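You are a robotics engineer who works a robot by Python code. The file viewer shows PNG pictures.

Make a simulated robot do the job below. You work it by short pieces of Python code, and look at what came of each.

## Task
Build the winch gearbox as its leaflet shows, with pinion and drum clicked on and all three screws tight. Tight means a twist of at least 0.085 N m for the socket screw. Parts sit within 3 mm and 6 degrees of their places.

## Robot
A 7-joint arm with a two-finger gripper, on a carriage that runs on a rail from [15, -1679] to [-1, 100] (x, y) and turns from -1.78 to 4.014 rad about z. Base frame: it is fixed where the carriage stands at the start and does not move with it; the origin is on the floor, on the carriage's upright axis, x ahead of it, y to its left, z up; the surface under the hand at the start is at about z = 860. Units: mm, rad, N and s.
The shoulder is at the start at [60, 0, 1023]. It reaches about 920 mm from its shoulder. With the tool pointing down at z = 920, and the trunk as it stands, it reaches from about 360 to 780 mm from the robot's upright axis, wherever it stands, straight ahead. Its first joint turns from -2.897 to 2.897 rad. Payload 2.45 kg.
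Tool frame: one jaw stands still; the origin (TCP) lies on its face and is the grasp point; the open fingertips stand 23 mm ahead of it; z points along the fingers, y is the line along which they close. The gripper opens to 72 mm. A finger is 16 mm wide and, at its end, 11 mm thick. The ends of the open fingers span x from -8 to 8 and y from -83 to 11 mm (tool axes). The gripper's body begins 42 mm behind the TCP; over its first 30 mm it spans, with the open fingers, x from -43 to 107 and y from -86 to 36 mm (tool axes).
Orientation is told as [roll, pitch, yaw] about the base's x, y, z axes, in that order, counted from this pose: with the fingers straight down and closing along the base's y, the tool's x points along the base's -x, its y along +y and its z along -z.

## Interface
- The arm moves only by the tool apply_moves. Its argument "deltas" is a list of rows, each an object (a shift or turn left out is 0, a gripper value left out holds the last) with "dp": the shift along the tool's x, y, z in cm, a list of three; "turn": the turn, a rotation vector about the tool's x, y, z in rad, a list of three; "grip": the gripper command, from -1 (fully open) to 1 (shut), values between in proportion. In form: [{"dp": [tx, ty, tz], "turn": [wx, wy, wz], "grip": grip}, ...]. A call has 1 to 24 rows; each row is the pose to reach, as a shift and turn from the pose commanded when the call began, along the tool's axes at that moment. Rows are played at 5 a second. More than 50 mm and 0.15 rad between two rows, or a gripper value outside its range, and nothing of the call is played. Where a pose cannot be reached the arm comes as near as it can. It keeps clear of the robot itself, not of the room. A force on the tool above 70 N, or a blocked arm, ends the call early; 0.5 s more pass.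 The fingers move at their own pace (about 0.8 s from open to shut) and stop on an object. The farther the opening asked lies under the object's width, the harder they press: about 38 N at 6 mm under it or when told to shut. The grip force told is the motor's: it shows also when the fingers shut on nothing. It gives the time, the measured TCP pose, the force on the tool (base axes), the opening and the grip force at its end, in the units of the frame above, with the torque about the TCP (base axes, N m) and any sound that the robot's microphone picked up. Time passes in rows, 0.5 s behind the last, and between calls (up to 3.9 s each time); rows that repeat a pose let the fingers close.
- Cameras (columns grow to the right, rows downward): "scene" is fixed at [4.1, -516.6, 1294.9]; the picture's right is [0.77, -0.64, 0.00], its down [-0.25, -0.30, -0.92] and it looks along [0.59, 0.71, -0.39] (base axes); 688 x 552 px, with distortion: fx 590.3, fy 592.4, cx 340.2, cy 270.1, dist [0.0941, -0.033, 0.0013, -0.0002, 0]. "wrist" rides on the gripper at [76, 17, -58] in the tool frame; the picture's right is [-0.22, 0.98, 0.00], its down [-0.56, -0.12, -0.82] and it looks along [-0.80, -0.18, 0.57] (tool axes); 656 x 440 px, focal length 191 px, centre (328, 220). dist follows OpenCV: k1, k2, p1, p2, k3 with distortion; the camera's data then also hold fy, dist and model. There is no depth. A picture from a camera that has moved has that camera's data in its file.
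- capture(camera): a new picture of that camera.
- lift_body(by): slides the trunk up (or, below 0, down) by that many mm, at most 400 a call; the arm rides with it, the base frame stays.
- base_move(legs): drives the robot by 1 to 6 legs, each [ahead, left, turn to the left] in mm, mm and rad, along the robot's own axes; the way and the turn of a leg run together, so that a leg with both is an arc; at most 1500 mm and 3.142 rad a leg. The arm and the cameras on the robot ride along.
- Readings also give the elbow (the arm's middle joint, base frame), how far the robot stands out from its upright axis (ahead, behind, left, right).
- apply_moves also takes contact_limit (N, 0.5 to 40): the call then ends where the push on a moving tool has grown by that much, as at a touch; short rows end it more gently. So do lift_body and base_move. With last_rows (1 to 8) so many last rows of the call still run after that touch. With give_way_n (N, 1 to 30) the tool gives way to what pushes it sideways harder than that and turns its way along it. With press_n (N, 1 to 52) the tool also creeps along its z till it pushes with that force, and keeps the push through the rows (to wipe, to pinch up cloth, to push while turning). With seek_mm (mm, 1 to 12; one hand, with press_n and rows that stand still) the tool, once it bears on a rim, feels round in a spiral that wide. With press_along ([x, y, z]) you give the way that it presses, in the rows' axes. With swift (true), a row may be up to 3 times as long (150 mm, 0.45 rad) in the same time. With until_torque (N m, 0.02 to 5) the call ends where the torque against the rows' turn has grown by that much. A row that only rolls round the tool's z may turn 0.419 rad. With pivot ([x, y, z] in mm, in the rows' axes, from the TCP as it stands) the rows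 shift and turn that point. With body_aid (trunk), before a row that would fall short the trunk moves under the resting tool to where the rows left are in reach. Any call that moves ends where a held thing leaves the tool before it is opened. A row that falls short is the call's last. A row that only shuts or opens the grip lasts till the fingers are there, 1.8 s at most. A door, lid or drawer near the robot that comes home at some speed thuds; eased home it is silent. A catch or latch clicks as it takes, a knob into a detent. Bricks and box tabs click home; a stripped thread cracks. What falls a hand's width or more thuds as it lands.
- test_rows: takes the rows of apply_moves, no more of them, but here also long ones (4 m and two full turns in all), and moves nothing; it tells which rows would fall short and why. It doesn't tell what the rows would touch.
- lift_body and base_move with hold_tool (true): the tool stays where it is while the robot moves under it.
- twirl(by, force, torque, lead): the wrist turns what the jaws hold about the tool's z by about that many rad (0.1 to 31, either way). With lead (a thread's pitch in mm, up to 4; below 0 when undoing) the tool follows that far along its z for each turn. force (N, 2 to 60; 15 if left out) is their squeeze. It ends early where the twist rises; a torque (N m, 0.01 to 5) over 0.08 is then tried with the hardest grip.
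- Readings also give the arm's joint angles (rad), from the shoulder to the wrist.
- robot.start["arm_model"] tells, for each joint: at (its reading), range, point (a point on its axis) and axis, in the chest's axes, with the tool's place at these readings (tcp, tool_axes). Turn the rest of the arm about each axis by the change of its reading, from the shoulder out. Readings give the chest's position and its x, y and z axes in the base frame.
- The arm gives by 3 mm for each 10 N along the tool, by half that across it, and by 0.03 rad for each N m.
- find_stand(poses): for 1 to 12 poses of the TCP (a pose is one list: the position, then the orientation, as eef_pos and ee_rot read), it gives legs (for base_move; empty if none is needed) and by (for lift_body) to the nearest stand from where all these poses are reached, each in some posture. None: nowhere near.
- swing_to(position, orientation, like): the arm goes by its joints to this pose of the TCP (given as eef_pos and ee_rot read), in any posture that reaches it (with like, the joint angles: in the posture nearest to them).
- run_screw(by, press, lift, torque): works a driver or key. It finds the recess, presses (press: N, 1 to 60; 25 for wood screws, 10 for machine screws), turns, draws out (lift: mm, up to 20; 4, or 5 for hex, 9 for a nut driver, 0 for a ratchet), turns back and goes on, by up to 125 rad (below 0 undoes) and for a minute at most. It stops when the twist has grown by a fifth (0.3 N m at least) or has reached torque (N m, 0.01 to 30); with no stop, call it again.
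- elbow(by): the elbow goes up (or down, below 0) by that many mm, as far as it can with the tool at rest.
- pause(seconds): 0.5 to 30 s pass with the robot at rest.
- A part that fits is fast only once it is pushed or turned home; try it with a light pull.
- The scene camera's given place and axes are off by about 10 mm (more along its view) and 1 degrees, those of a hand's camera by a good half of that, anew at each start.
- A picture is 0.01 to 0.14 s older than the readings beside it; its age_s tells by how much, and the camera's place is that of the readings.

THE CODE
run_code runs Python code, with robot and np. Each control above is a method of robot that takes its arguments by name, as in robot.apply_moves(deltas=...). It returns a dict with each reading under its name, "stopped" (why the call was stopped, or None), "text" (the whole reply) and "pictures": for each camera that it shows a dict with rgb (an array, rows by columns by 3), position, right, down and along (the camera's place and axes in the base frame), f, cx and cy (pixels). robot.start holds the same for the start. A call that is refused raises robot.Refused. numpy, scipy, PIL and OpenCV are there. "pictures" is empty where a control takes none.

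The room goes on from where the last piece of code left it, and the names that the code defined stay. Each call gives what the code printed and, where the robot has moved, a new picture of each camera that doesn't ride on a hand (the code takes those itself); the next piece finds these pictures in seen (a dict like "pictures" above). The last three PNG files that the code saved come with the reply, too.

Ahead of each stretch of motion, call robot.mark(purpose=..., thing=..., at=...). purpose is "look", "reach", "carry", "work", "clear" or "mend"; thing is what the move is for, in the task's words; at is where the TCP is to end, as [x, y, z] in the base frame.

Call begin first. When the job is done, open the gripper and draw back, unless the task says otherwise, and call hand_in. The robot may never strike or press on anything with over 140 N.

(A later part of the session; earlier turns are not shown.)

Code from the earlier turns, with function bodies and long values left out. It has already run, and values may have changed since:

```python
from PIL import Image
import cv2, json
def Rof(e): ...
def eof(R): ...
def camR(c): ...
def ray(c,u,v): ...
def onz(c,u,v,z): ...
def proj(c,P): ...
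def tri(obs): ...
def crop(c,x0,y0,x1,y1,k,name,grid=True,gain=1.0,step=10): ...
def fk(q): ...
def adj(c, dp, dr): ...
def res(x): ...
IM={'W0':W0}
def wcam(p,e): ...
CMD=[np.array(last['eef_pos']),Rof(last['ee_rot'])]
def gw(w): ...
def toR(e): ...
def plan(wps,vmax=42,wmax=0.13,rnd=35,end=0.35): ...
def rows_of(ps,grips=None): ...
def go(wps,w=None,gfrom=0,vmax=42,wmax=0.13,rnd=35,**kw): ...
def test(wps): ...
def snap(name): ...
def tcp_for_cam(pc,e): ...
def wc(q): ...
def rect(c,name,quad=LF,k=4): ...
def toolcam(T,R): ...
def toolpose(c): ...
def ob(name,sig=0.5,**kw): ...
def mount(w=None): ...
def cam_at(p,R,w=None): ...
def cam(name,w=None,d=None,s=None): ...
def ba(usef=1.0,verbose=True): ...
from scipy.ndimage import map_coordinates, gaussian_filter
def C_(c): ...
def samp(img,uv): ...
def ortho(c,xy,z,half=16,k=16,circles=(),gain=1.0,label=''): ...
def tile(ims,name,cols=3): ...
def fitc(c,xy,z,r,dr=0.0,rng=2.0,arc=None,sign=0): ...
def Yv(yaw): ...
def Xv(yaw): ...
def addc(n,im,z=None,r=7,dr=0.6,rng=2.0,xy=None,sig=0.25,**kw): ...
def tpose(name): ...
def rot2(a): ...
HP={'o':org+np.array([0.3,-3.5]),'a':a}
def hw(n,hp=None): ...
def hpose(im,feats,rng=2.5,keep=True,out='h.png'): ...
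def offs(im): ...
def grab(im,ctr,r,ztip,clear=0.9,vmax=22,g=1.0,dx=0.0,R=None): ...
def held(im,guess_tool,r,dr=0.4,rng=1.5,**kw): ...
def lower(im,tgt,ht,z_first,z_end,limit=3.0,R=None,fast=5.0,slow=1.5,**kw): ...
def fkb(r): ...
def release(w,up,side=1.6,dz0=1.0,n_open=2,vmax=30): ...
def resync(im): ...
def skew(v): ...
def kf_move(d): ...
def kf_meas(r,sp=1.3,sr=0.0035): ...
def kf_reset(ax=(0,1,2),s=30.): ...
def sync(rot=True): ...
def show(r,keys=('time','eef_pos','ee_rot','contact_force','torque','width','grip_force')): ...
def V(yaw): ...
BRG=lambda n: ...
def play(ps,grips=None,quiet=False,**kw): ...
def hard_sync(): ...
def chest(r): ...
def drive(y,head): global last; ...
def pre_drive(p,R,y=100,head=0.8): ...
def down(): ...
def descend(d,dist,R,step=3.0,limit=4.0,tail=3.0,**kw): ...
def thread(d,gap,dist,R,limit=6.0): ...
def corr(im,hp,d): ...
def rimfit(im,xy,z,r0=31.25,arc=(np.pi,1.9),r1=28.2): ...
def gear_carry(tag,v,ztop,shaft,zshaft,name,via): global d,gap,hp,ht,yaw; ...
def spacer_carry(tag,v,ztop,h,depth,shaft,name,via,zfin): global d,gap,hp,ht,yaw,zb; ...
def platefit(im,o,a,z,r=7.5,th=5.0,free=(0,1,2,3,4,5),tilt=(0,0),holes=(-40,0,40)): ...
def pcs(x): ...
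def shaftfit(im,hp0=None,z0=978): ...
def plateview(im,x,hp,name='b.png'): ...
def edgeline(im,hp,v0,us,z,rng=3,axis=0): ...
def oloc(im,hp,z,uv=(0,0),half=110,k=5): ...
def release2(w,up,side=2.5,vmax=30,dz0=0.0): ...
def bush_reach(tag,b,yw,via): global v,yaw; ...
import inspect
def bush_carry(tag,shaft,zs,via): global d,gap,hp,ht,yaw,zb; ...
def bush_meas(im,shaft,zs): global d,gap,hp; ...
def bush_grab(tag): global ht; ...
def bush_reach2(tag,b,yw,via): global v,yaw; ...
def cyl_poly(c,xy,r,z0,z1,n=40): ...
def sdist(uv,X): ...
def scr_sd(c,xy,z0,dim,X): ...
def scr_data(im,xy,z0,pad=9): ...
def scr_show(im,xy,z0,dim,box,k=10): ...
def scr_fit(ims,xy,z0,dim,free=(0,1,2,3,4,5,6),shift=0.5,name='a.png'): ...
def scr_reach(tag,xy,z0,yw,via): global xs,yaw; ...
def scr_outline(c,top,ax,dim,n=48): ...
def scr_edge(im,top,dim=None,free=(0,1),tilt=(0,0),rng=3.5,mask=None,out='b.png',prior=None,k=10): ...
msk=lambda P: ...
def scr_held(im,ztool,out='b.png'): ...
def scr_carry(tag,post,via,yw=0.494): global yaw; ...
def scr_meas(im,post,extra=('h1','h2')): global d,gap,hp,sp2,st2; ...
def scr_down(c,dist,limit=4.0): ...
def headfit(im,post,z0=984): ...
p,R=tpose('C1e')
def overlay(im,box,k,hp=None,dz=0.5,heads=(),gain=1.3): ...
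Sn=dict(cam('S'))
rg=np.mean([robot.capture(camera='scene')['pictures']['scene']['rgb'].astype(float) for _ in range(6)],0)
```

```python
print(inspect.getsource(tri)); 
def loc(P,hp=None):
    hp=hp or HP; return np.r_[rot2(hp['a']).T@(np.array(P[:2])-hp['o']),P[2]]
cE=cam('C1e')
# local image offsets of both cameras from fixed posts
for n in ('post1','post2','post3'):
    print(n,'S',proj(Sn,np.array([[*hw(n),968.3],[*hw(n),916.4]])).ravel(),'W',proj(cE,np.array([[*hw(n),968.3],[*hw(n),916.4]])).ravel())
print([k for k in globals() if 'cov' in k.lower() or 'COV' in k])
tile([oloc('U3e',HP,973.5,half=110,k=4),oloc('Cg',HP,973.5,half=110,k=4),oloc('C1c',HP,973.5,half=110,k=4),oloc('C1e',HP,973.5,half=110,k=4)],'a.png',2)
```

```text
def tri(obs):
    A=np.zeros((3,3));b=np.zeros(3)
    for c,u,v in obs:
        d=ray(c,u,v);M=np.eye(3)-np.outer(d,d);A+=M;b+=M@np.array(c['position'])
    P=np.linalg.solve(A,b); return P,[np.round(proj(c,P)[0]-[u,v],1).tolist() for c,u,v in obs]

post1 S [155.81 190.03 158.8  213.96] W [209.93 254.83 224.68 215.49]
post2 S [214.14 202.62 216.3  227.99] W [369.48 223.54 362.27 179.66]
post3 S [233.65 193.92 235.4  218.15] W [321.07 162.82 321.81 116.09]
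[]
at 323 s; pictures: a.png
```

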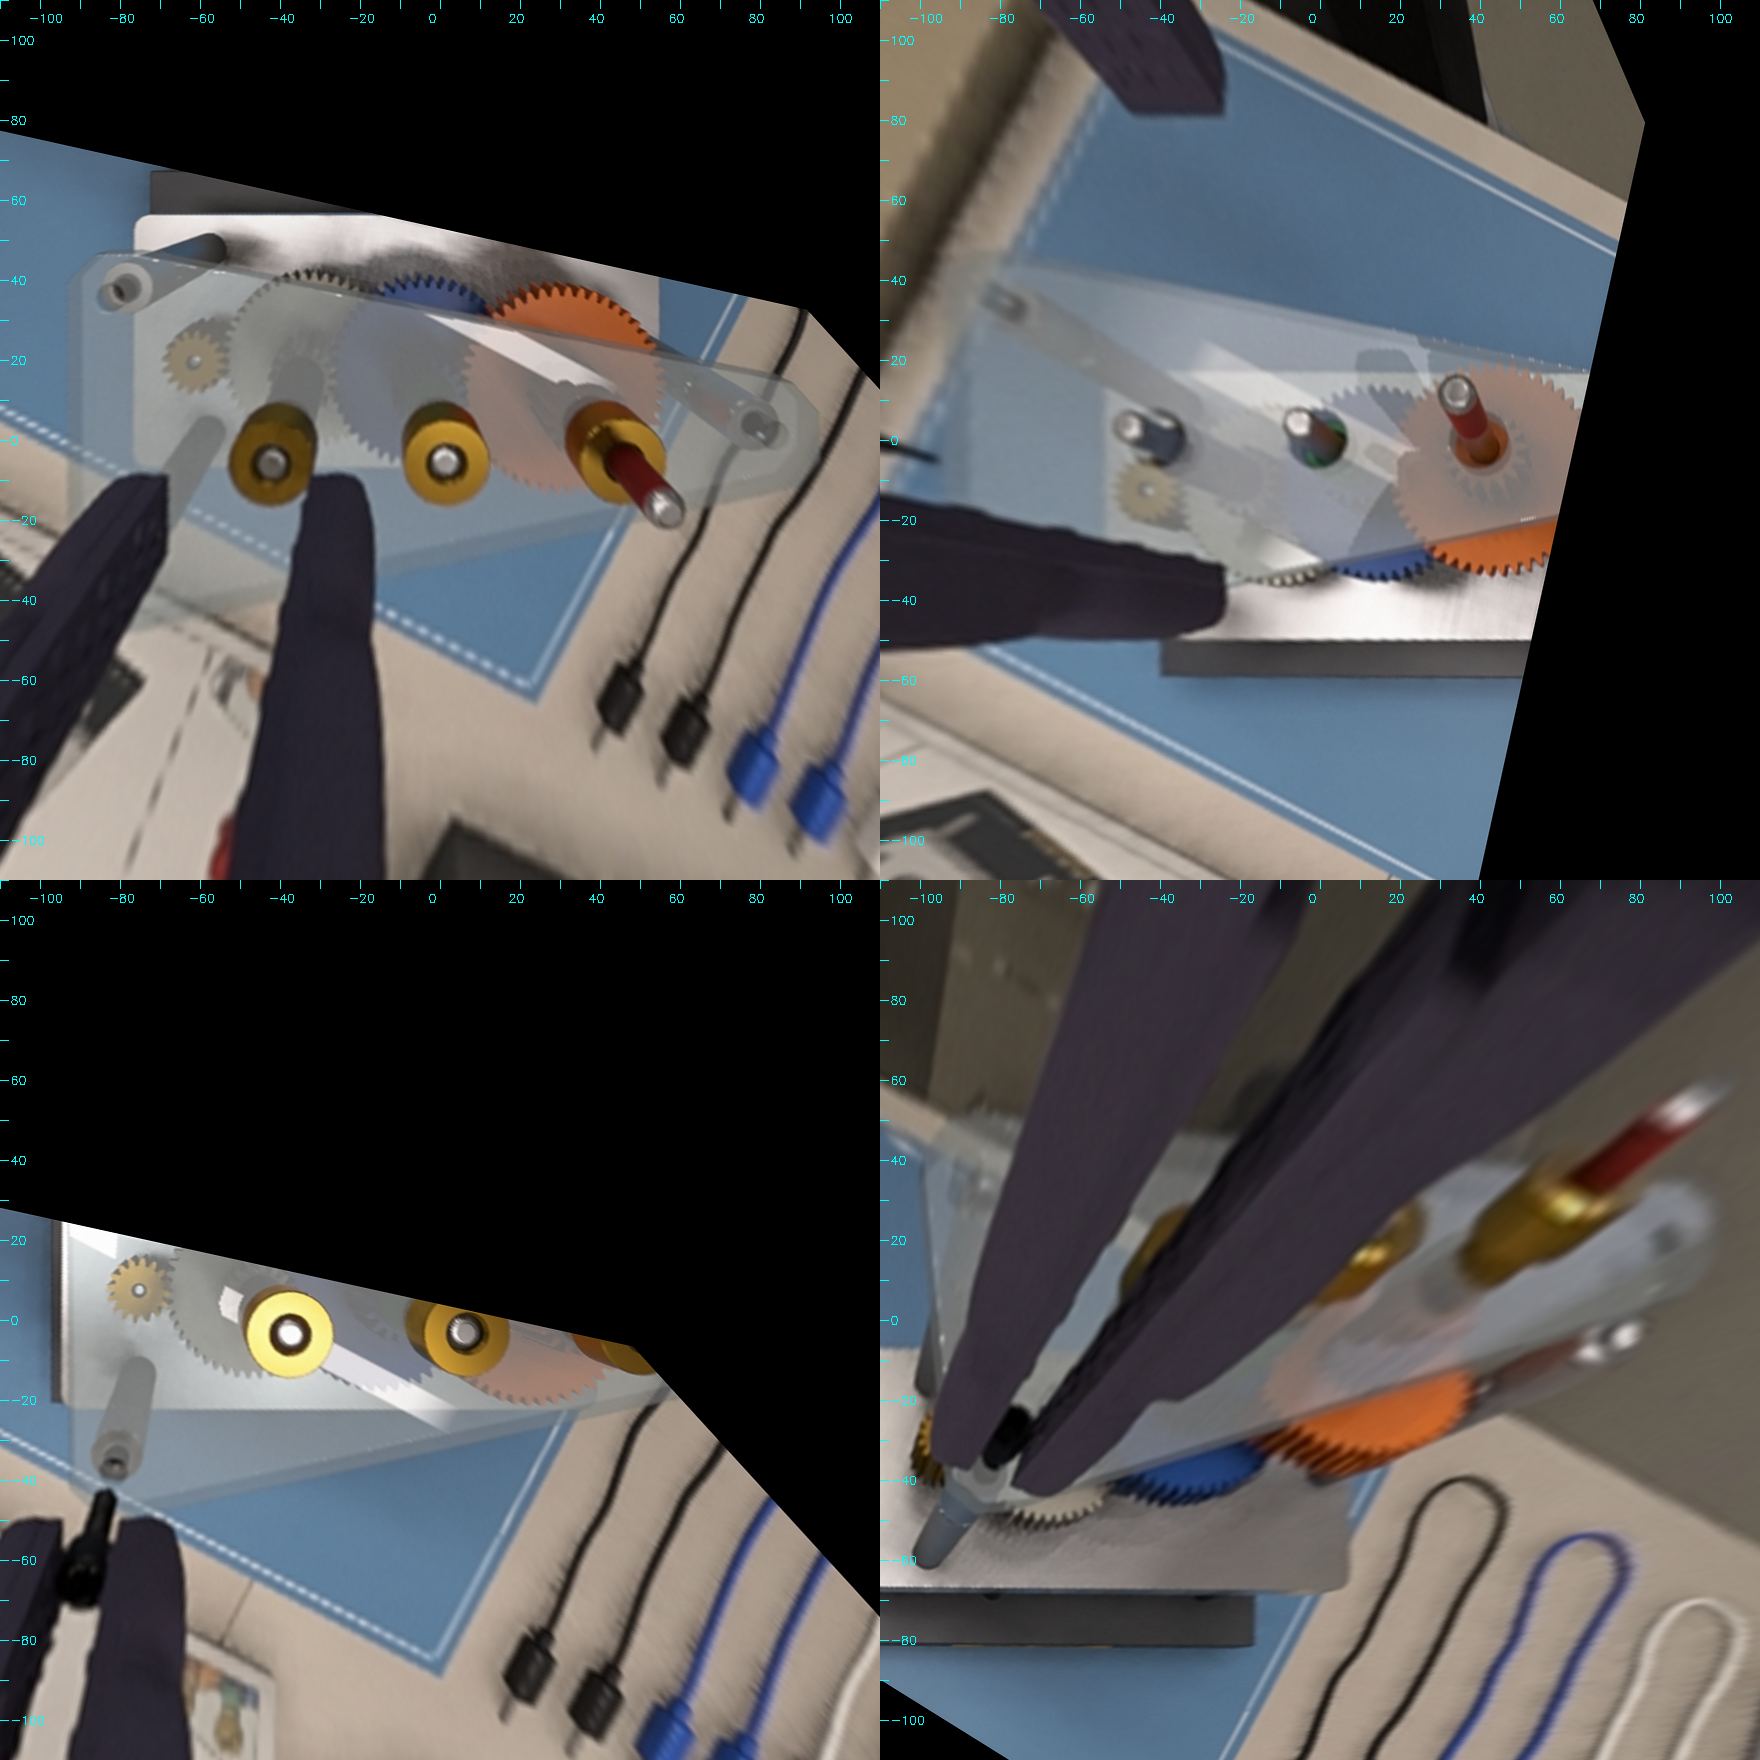

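```python
dS=np.array([0.2,0.6]); dW=np.array([0.3,1.0])   # image offsets seen at the fixed posts
for nm,s_,w_ in (('h3 tip',(169.0,182.6),(245.3,274.8)),('h3 bush top',(169.5,186.2),(246,264.0)),('post1 top',(155.9,190.6),(209.6,255.8))):
    P,r_=tri([(Sn,*(np.array(s_)-dS)),(cE,*(np.array(w_)-dW))]); print(nm,loc(P),r_)
ims=[crop(IM[n],228,60,428,200,4,None) for n in ('B3e','S3e','K1d','G1e')]
tile(ims,'a.png',2)
crop(IM['B3b'],260,120,380,230,8,'b.png',gain=1.5)
```

```text
h3 tip [ 36.47  14.77 993.35] [[-0.1, -0.1], [0.1, -0.3]]
h3 bush top [ 37.24  12.95 984.34] [[0.2, 0.4], [-0.4, 0.9]]
post1 top [ 83.82  -0.36 968.24] [[-0.0, -0.0], [0.0, -0.0]]
at 323 s; pictures: a.png, b.png
```

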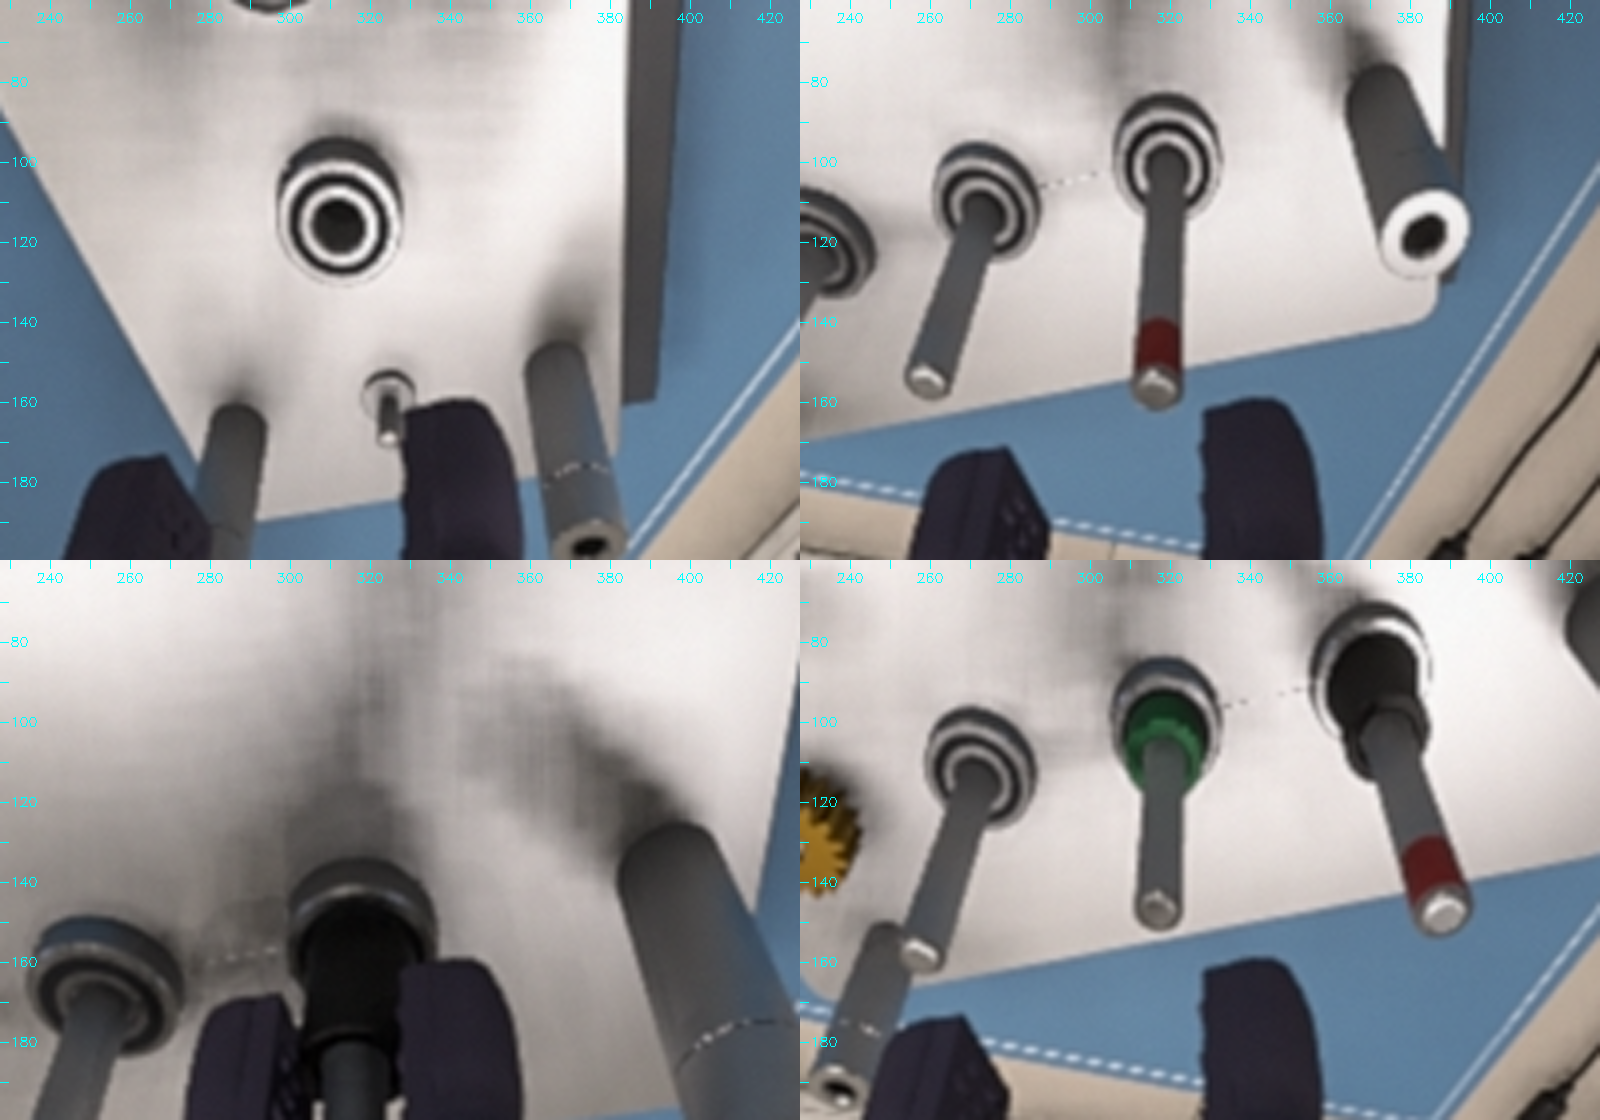

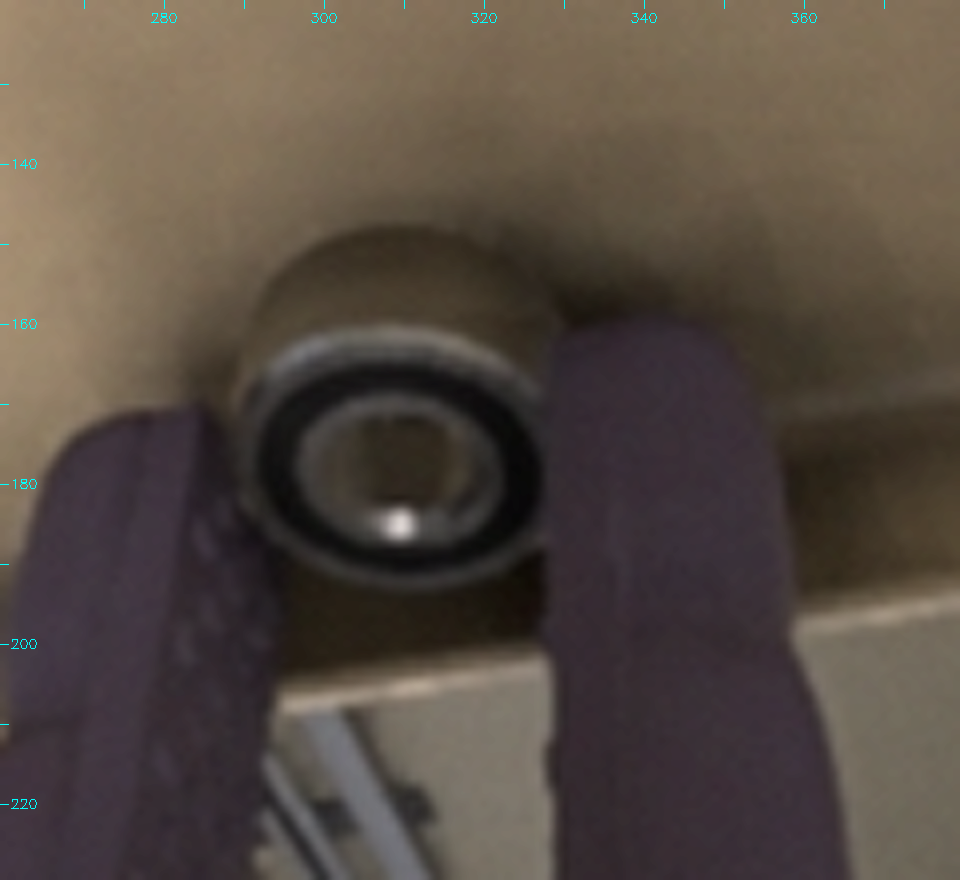

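```python
def cov(uv,th):
    """cover point (nominal housing coords) after a swing of th about post3"""
    c0=np.array([-82,-36.]); return c0+rot2(th)@(np.array(uv,float)-c0)
robot.mark(purpose='mend',thing='cover',at=[*hw((62,47)),988])
release2(17,26,side=2.0)
snap('C1f')
yaw=HP['a']-np.pi/2-0.184
T=np.r_[hw((62,50)),1012]; p=CMD[0].copy()
go([(p+(T-p)*0.3+[0,0,14],V(-1.95)),(p+(T-p)*0.65+[0,0,22],V(-0.85)),(np.r_[T[:2],1030],V(yaw-0.15)),(T,V(yaw))],w=0,gfrom=0.3,wmax=0.148,rnd=15)
snap('M1'); crop(IM['M1'],0,0,656,440,2,'a.png',step=20)
crop(IM['C1f'],190,90,420,290,5,'c.png',gain=1.3)
Image.fromarray(oloc('M1',HP,973.5,uv=(10,0),half=110,k=5)).save('b.png')
```

```text
time=324.6  eef_pos=[606.1, 542.8, 1026.2]  ee_rot=[0.005, 0.0, -2.985]  contact_force=[0.0, -0.3, -0.4]  torque=[0.03, 0.01, 0.01]  width=17.3  grip_force=0.2 | stopped: None
   aim [ 607.21  545.62 1029.21] meas-aim [-1.11 -2.82 -3.01] cmd [ 606.84  544.7  1028.23] rot mrad [ 4.91 -1.46]
time=329.9  eef_pos=[459.5, 637.7, 1012.5]  ee_rot=[0.001, -0.003, 0.316]  contact_force=[-0.7, -0.4, 0.4]  torque=[-0.01, -0.01, 0.0]  width=0.0  grip_force=28.6 | stopped: None
   aim [ 460.51  637.99 1012.  ] meas-aim [-1.01 -0.29  0.5 ] cmd [ 460.15  637.76 1012.11] rot mrad [ 0.27 -0.53]
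at 330 s; pictures: scene, a.png, c.png, b.png
```

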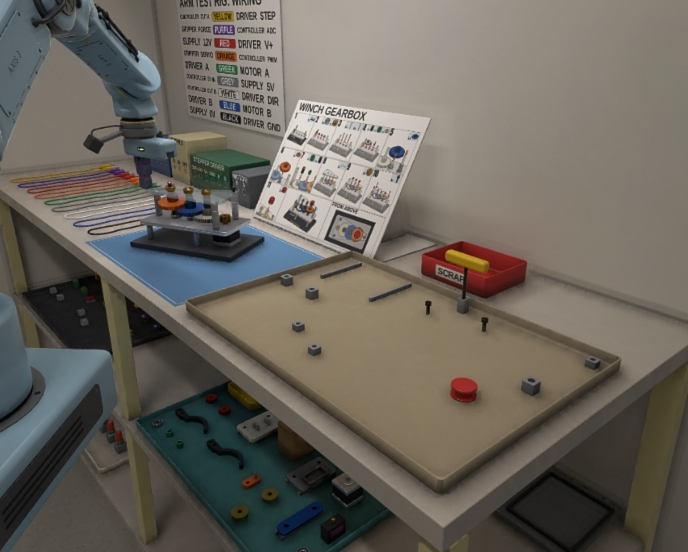

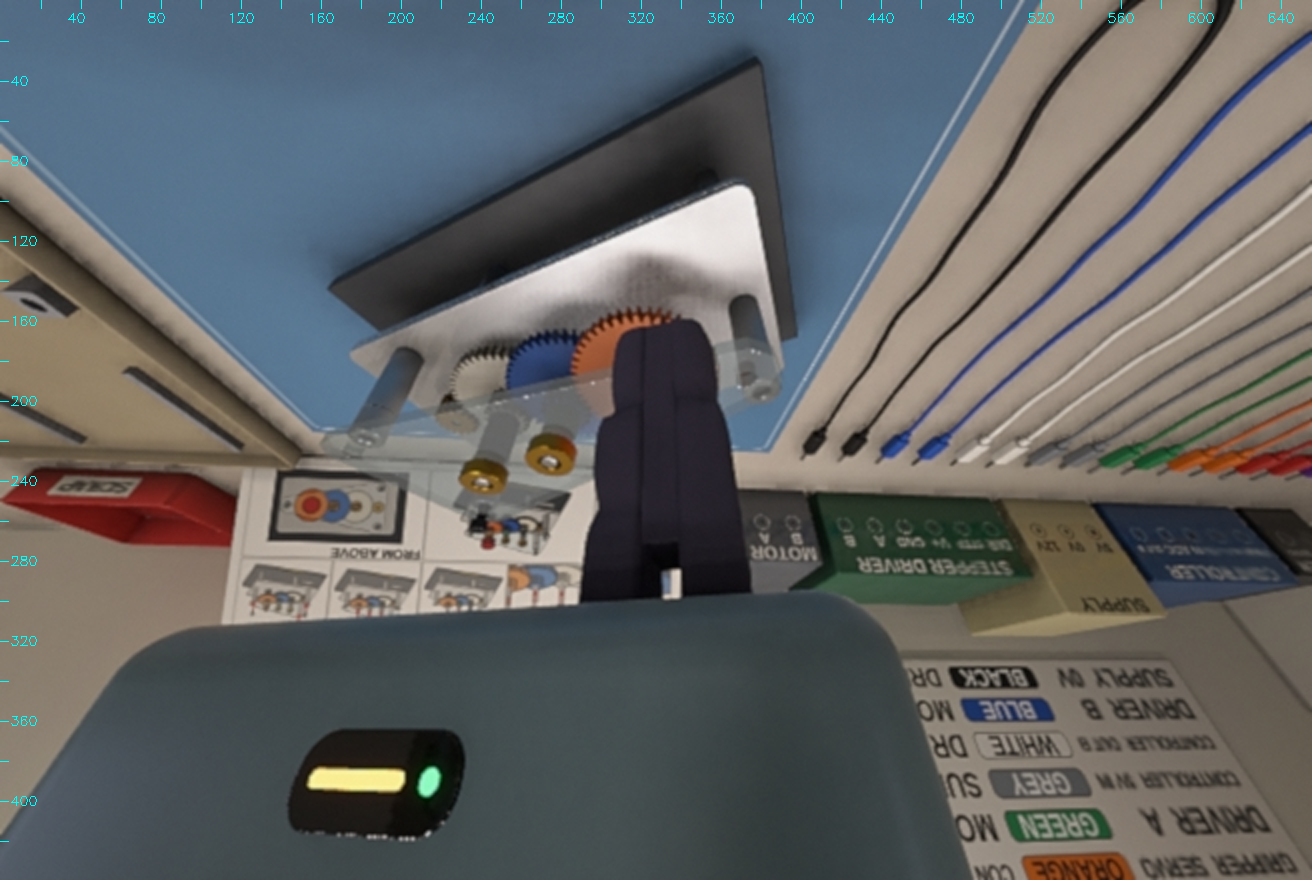

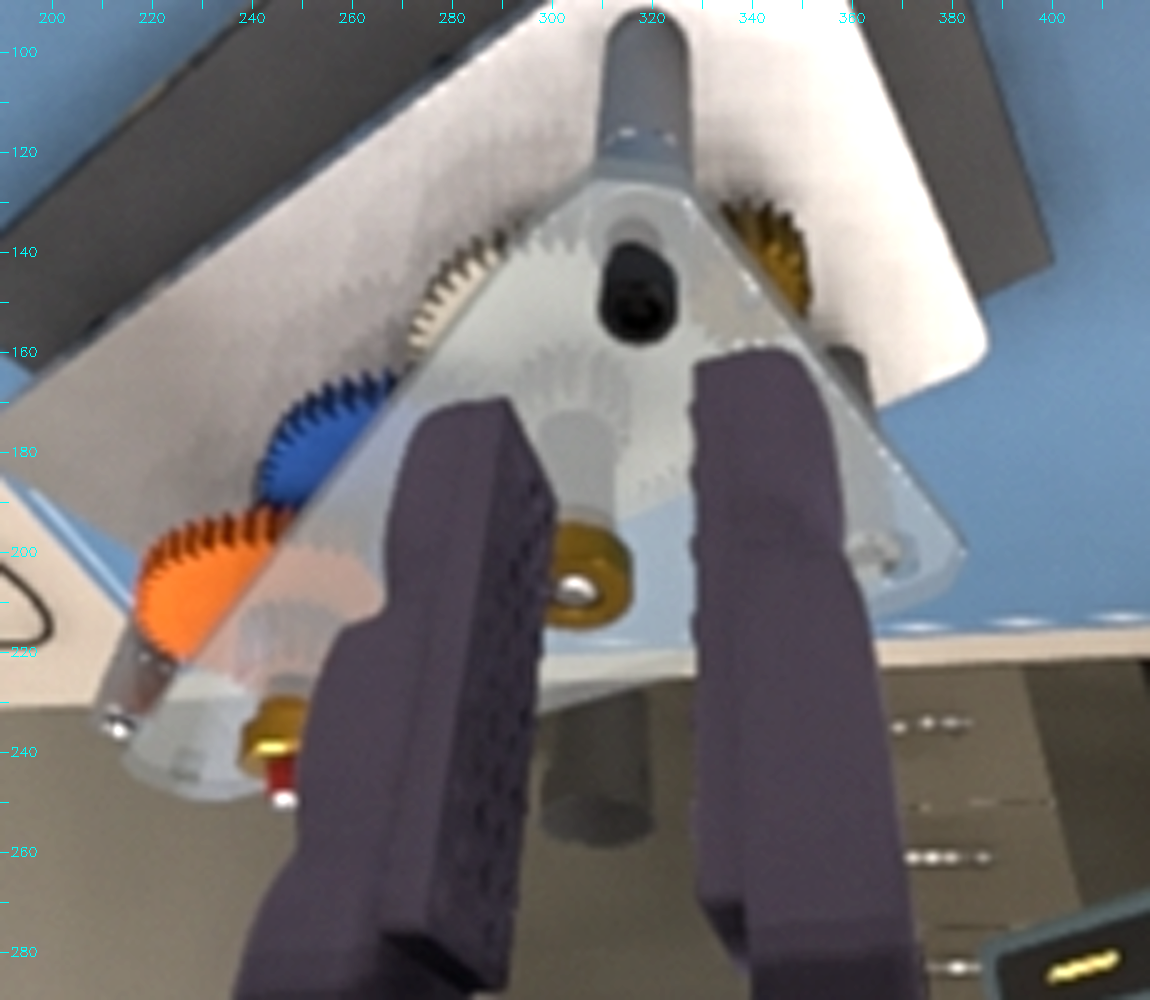

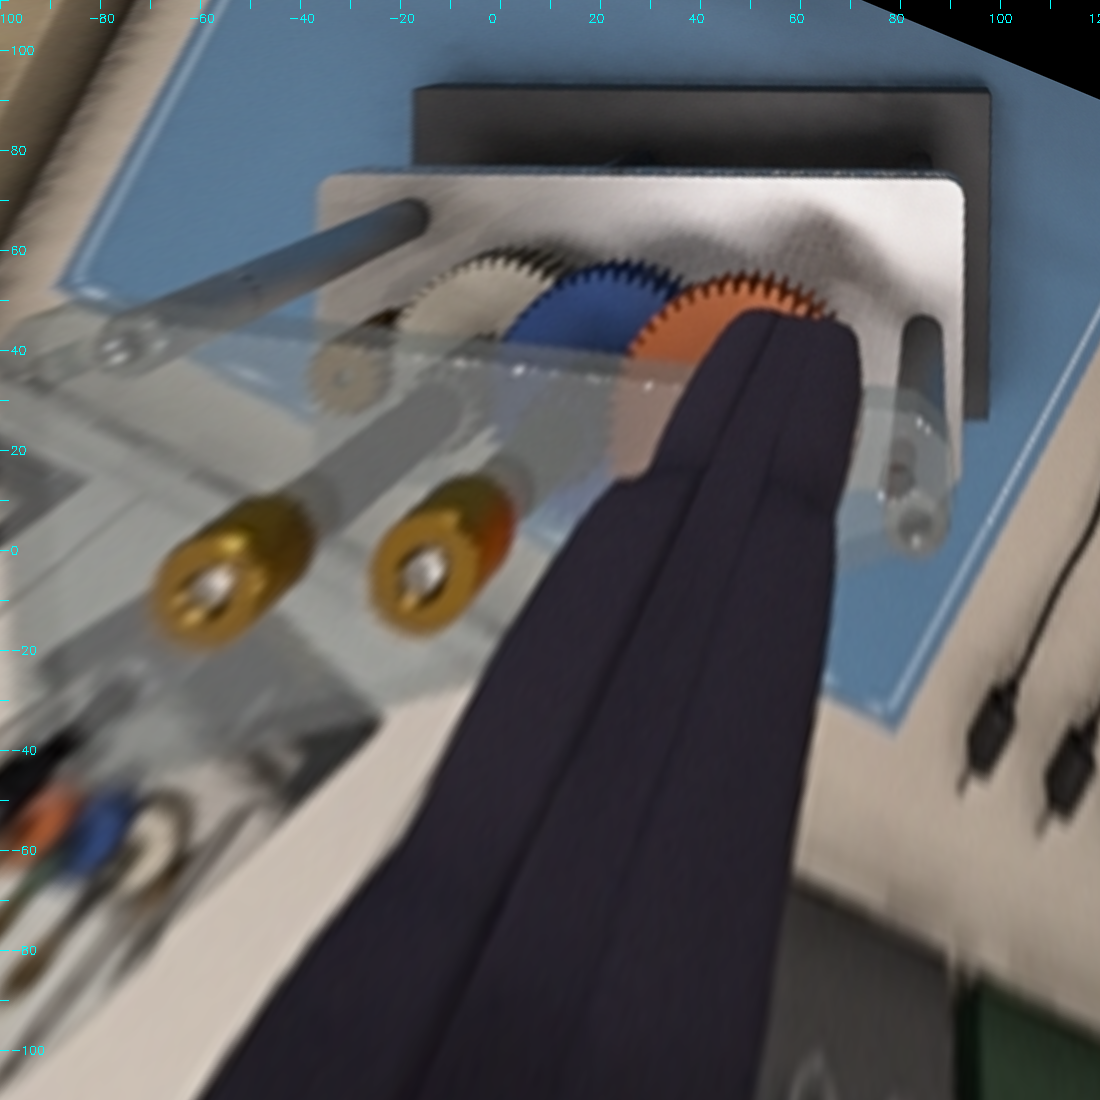

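```python
def edge_prof(im,hp,u,z,v0,v1):
    from scipy.ndimage import map_coordinates as mc
    c=C_(im); img=c['rgb'].astype(float); vs=np.arange(v0,v1,0.1); out=[]
    for vv in vs:
        P=np.array([[*hw((u+du,vv-0.186*du),hp),z] for du in np.linspace(-3,3,7)]); q=proj(c,P)
        out.append([mc(img[...,k],q[:,::-1].T,order=1).mean() for k in range(3)])
    out=np.array(out); g=np.linalg.norm(out[6:]-out[:-6],axis=1); vs=vs[3:-3]
    pk=[(round(vs[i],1),round(g[i])) for i in range(3,len(g)-3) if g[i]==g[max(0,i-8):i+9].max() and g[i]>5]; return pk
for im,hp_ in (('U1c',{'o':np.array([534.2,607.1]),'a':2.067}),('U2c',{'o':np.array([533.9,606.7]),'a':2.065}),('U1e',None)):
    if hp_ is None: hp_=shaftfit(im)
    print(im,[(u,edge_prof(im,hp_,u,974.1,12,36)) for u in (20,40,60)])
hpM=hpose('M1',[('post1',968.3,7,{}),('post2',968.3,7,{}),('post2',916.4,7,{'arc':(np.pi,1.3)}),('post1',916.4,7,{'arc':(np.pi,1.3)})],keep=False,out='h.png')
print([(u,edge_prof('M1',hpM,u,973.5+hpM['dz'],22,50)) for u in (-20,0,15,78)])
Image.fromarray(ortho('M1',hw((82,10)),973.5,24,18,[(*hw('post1',hpM),7,968.3+hpM['dz'])]+[(*hw(tuple(cov((83.25,0),0.088)),hpM),3.6)],gain=1.3)).save('b.png')
```

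```text
U1c [(20, [(np.float64(16.3), 6), (np.float64(19.8), 7), (np.float64(23.1), 6), (np.float64(27.1), 58), (np.float64(29.2), 32)]), (40, [(np.float64(23.0), 36), (np.float64(25.1), 32)]), (60, [(np.float64(18.9), 31), (np.float64(21.0), 19), (np.float64(26.1), 10), (np.float64(29.2), 10), (np.float64(32.5), 18)])]
U2c [(20, [(np.float64(27.2), 38), (np.float64(29.2), 30), (np.float64(31.0), 26), (np.float64(33.4), 11), (np.float64(35.2), 25)]), (40, [(np.float64(23.2), 35), (np.float64(25.2), 22), (np.float64(35.2), 35)]), (60, [(np.float64(15.6), 43), (np.float64(18.4), 112), (np.float64(20.7), 37), (np.float64(23.3), 25), (np.float64(26.0), 29), (np.float64(28.4), 43), (np.float64(30.6), 23), (np.float64(32.8), 23)])]
shafts [535.59 606.75] a 2.0673
U1e [(20, [(np.float64(15.0), 6), (np.float64(16.8), 5), (np.float64(19.8), 6), (np.float64(23.2), 5), (np.float64(27.5), 30), (np.float64(29.6), 27)]), (40, [(np.float64(23.1), 29), (np.float64(25.5), 27), (np.float64(35.1), 14)]), (60, [(np.float64(19.0), 34), (np.float64(21.2), 18), (np.float64(28.6), 12), (np.float64(31.3), 14), (np.float64(33.3), 14), (np.float64(34.9), 10)])]
housing [533.95 606.54] a 2.0518 dz 0.31 change [ 0.05 -0.51] -0.0122 res [ 0.23 -0.13  0.64 -0.16 -0.75  0.58 -0.12 -0.29]
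[(-20, [(np.float64(27.3), 7), (np.float64(39.3), 13), (np.float64(43.4), 10), (np.float64(46.0), 11), (np.float64(47.6), 26)]), (0, [(np.float64(24.3), 7), (np.float64(35.1), 5), (np.float64(37.3), 18), (np.float64(41.6), 16), (np.float64(43.5), 18), (np.float64(45.1), 12)]), (15, [(np.float64(35.8), 18), (np.float64(40.3), 20)]), (78, [(np.float64(24.2), 5), (np.float64(28.9), 12), (np.float64(33.6), 9), (np.float64(45.4), 6)])]
at 330 s; pictures: h.png, b.png
```

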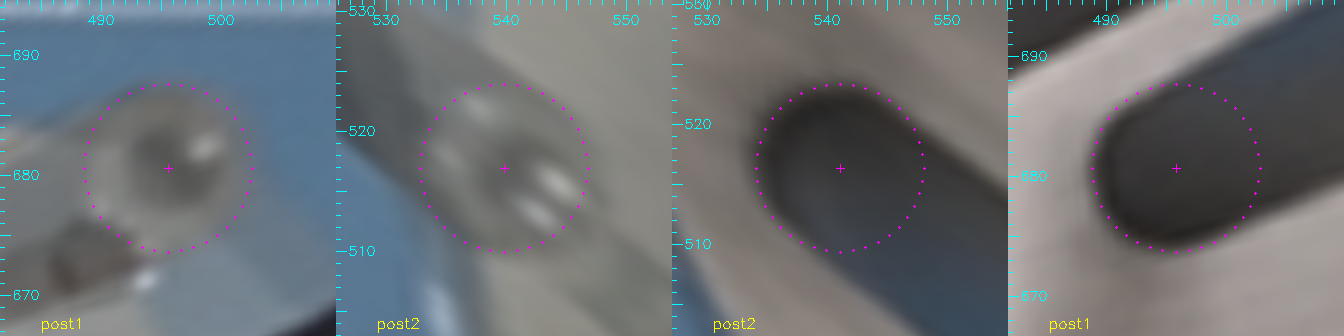

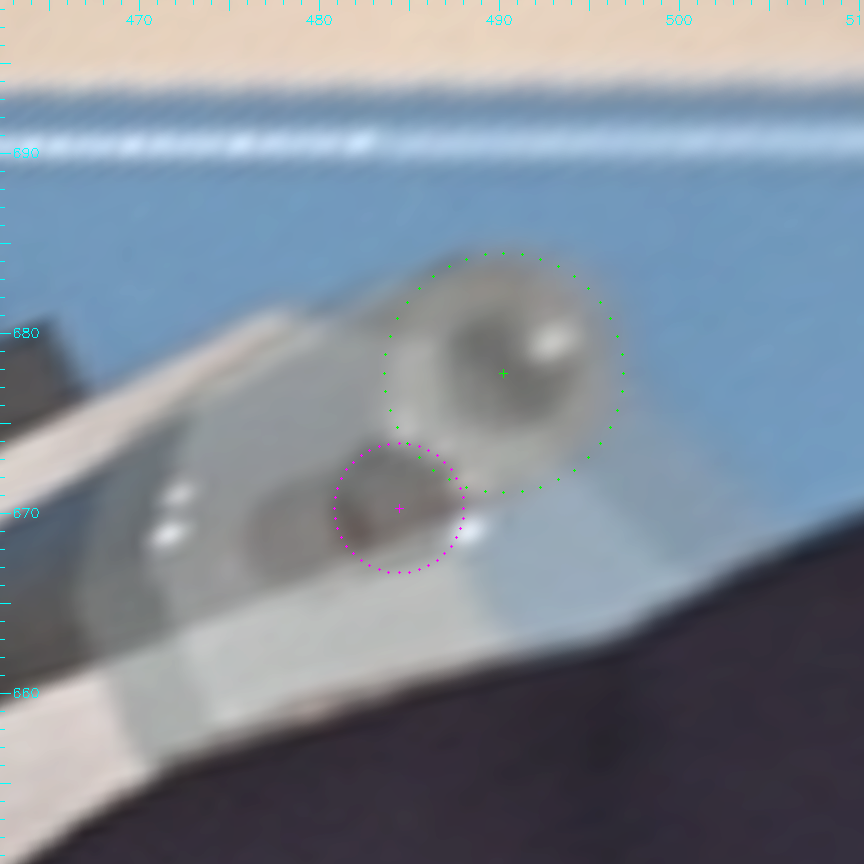

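```python
yaw=HP['a']-np.pi/2-0.204; Tf=np.array([63.6,26.3]); nrm=np.array([0.203,0.979])
robot.mark(purpose='mend',thing='cover',at=[*hw(tuple(Tf)),988])
s0=cov(Tf,0.088)+nrm*5
ps=plan([(np.r_[hw(tuple(s0)),996],V(yaw)),(np.r_[hw(tuple(cov(Tf,0.088)+nrm*3.5)),988],V(yaw))],vmax=10,rnd=3)
ps+=[(np.r_[hw(tuple(cov(Tf,t))),988],V(yaw)) for t in (0.095,0.08,0.063,0.046,0.03,0.017,0.008)]
play(ps,contact_limit=6)
snap('M2'); crop(IM['M2'],0,0,656,440,2,'a.png',step=20)
def sceneavg(n=5):
    S_=dict(cam('S')); S_['rgb']=np.mean([robot.capture(camera='scene')['pictures']['scene']['rgb'].astype(float) for _ in range(n)],0).astype(np.uint8); return S_
Sn=sceneavg(); Image.fromarray(overlay(Sn,(135,165,255,255),9,gain=1.3)).save('c.png')
Image.fromarray(overlay('M2',(335,150,425,235),11,gain=1.3)).save('b.png')
```

```text
time=332.9  eef_pos=[478.8, 650.1, 987.0]  ee_rot=[0.0, -0.002, 0.295]  contact_force=[-0.6, 0.3, 0.0]  torque=[0.04, -0.01, -0.01]  width=0.0  grip_force=28.8 | stopped: None
   aim [479.84 649.62 988.  ] meas-aim [-1.04  0.48 -1.  ] cmd [479.57 649.66 987.77] rot mrad [-0.07 -0.37]
at 333 s; pictures: scene, a.png, c.png, b.png
```

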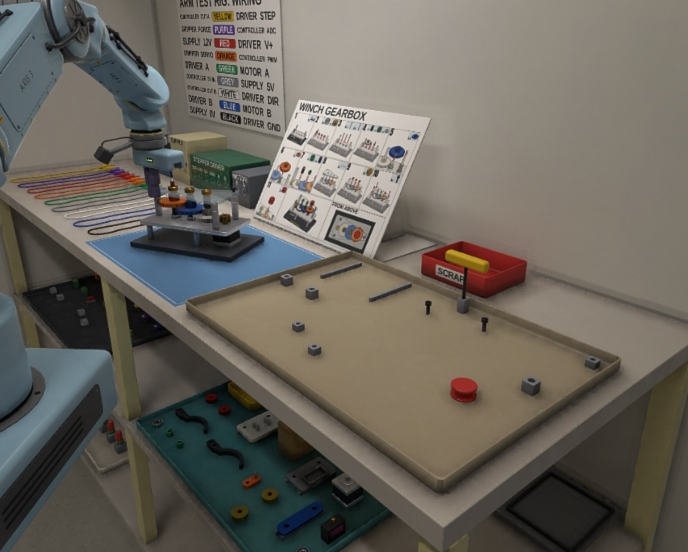

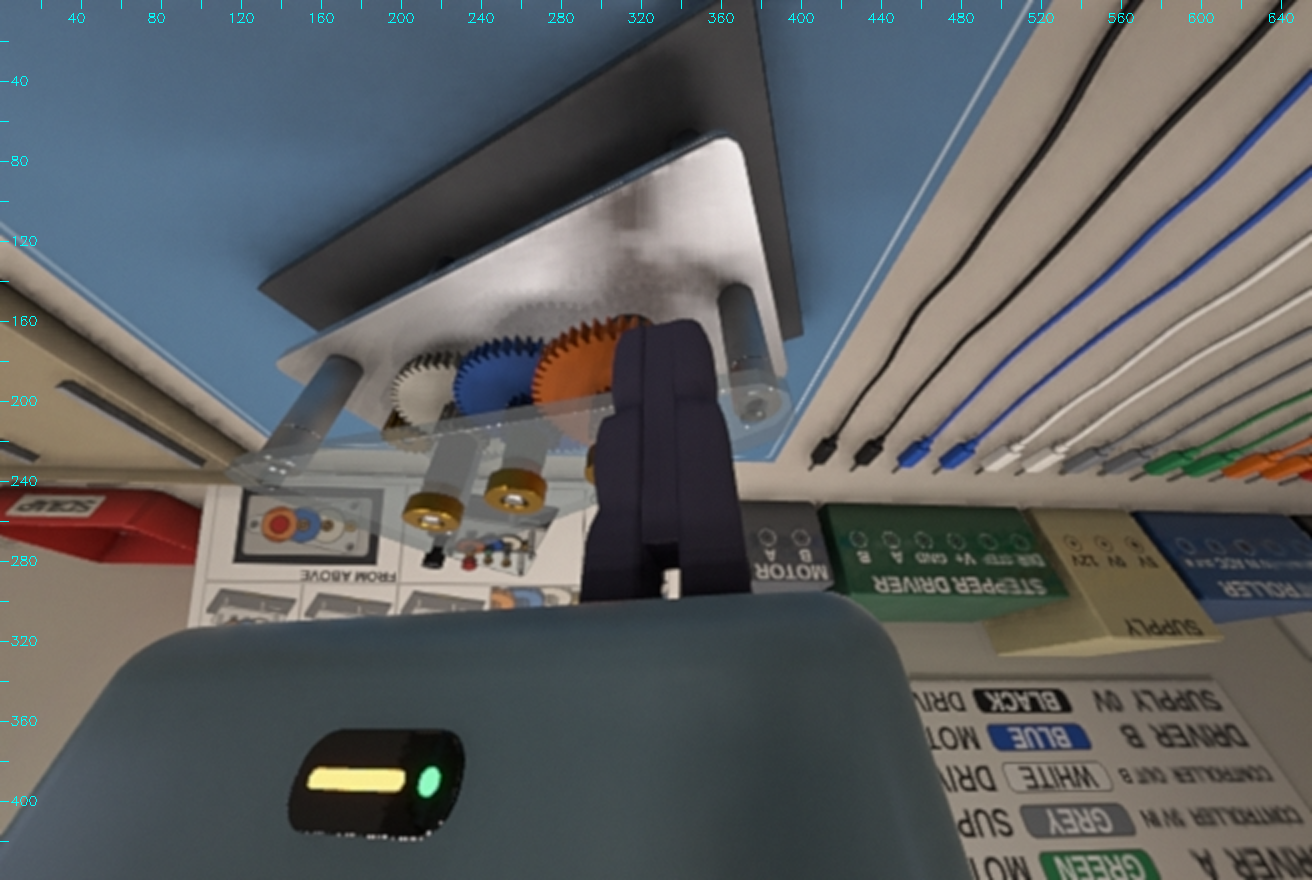

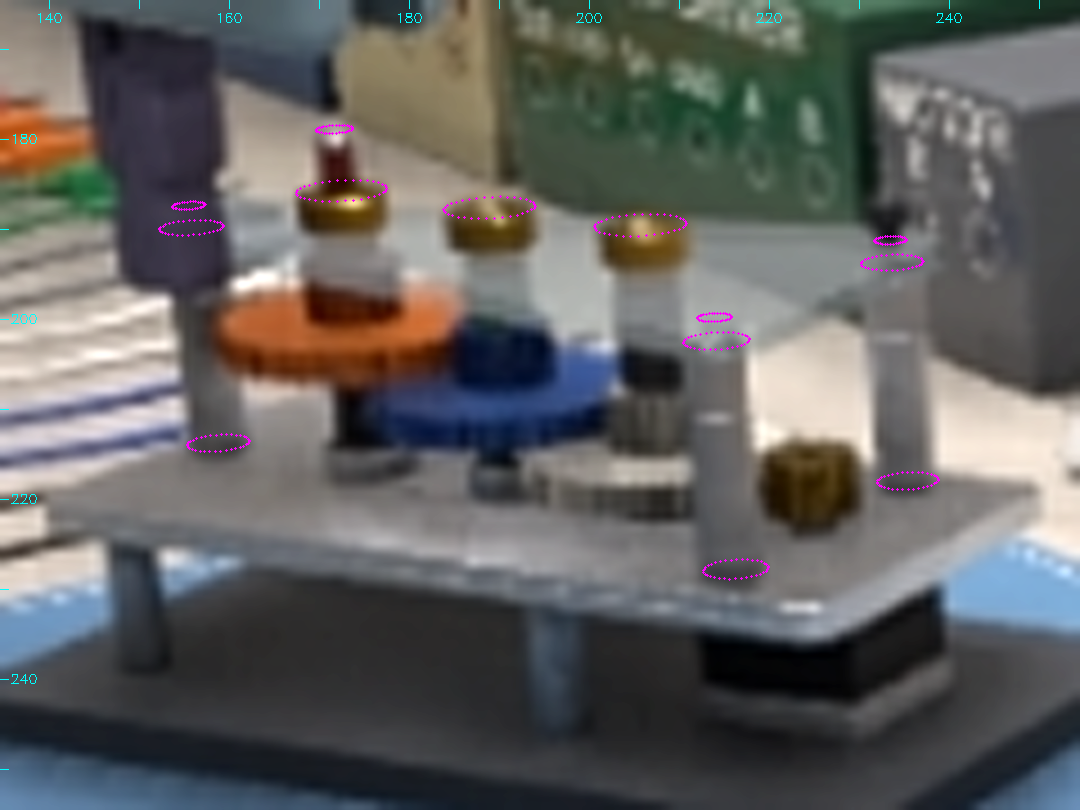

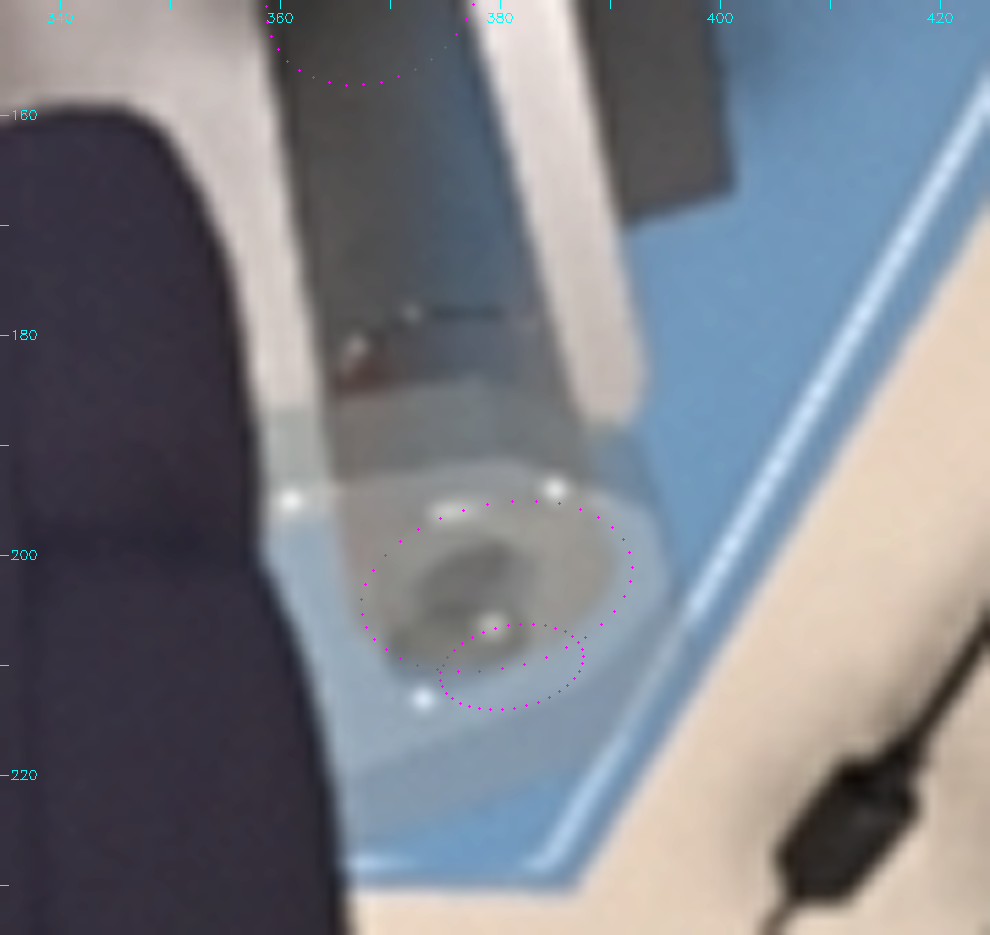

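```python
def wristavg(name,n=6):
    c=snap(name); c['rgb']=np.mean([c['rgb'].astype(float)]+[robot.capture(camera='wrist')['pictures']['wrist']['rgb'].astype(float) for _ in range(n-1)],0).round().astype(np.uint8); return c
wristavg('M2')
def stretch(a,lo=2,hi=99.5):
    l,h=np.percentile(a,[lo,hi]); return np.clip((a.astype(float)-l)/(h-l)*255,0,255).astype(np.uint8)
hpM=hpose('M2',[('post1',968.3,6.8,{}),('post2',916.4,7,{'arc':(np.pi,1.3)}),('post1',916.4,7,{'arc':(np.pi,1.3)})],keep=False,out=None)
dz=hpM['dz']
A=[oloc('M2',hpM,z+dz,uv=(83,0),half=18,k=20) for z in (968.3,973.5)]
for a in A:
    cv2.circle(a,(365,360),int(3.6*20),(255,0,255),1); cv2.circle(a,(365,360),int(6.8*20),(255,0,255),1)
tile([np.clip((a.astype(float)-60)*2,0,255).astype(np.uint8) for a in A],'b.png')
print([(u,edge_prof('M2',hpM,u,973.5+dz,10,40)) for u in (0,20,40,78)])
p,R=tpose('M2'); print(loc(p,hpM))
for n in ('h1','h2'): print(n,loc([*fitc('M2',hw(n),981.3+dz,9.8,rng=3,arc=(0,2.0))[:2],0],hpM))
```

```text
housing [533.65 605.99] a 2.0565 dz 0.12 change [-0.25 -1.06] -0.0075 res [ 0.37  0.02 -0.03  0.14 -0.33 -0.16]
[(0, [(np.float64(12.9), 8), (np.float64(14.8), 5), (np.float64(21.1), 9), (np.float64(29.7), 8), (np.float64(31.4), 18), (np.float64(35.6), 5), (np.float64(38.5), 15)]), (20, [(np.float64(11.7), 11), (np.float64(27.9), 19), (np.float64(33.3), 29)]), (40, [(np.float64(12.6), 9), (np.float64(17.0), 10), (np.float64(18.8), 11), (np.float64(24.1), 19), (np.float64(29.6), 16), (np.float64(38.7), 6)]), (78, [(np.float64(16.9), 20)])]
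[ 64.46  28.21 986.75]
h1 [-40.41   0.94   0.  ]
h2 [2.04 4.33 0.  ]
at 333 s; pictures: b.png
```

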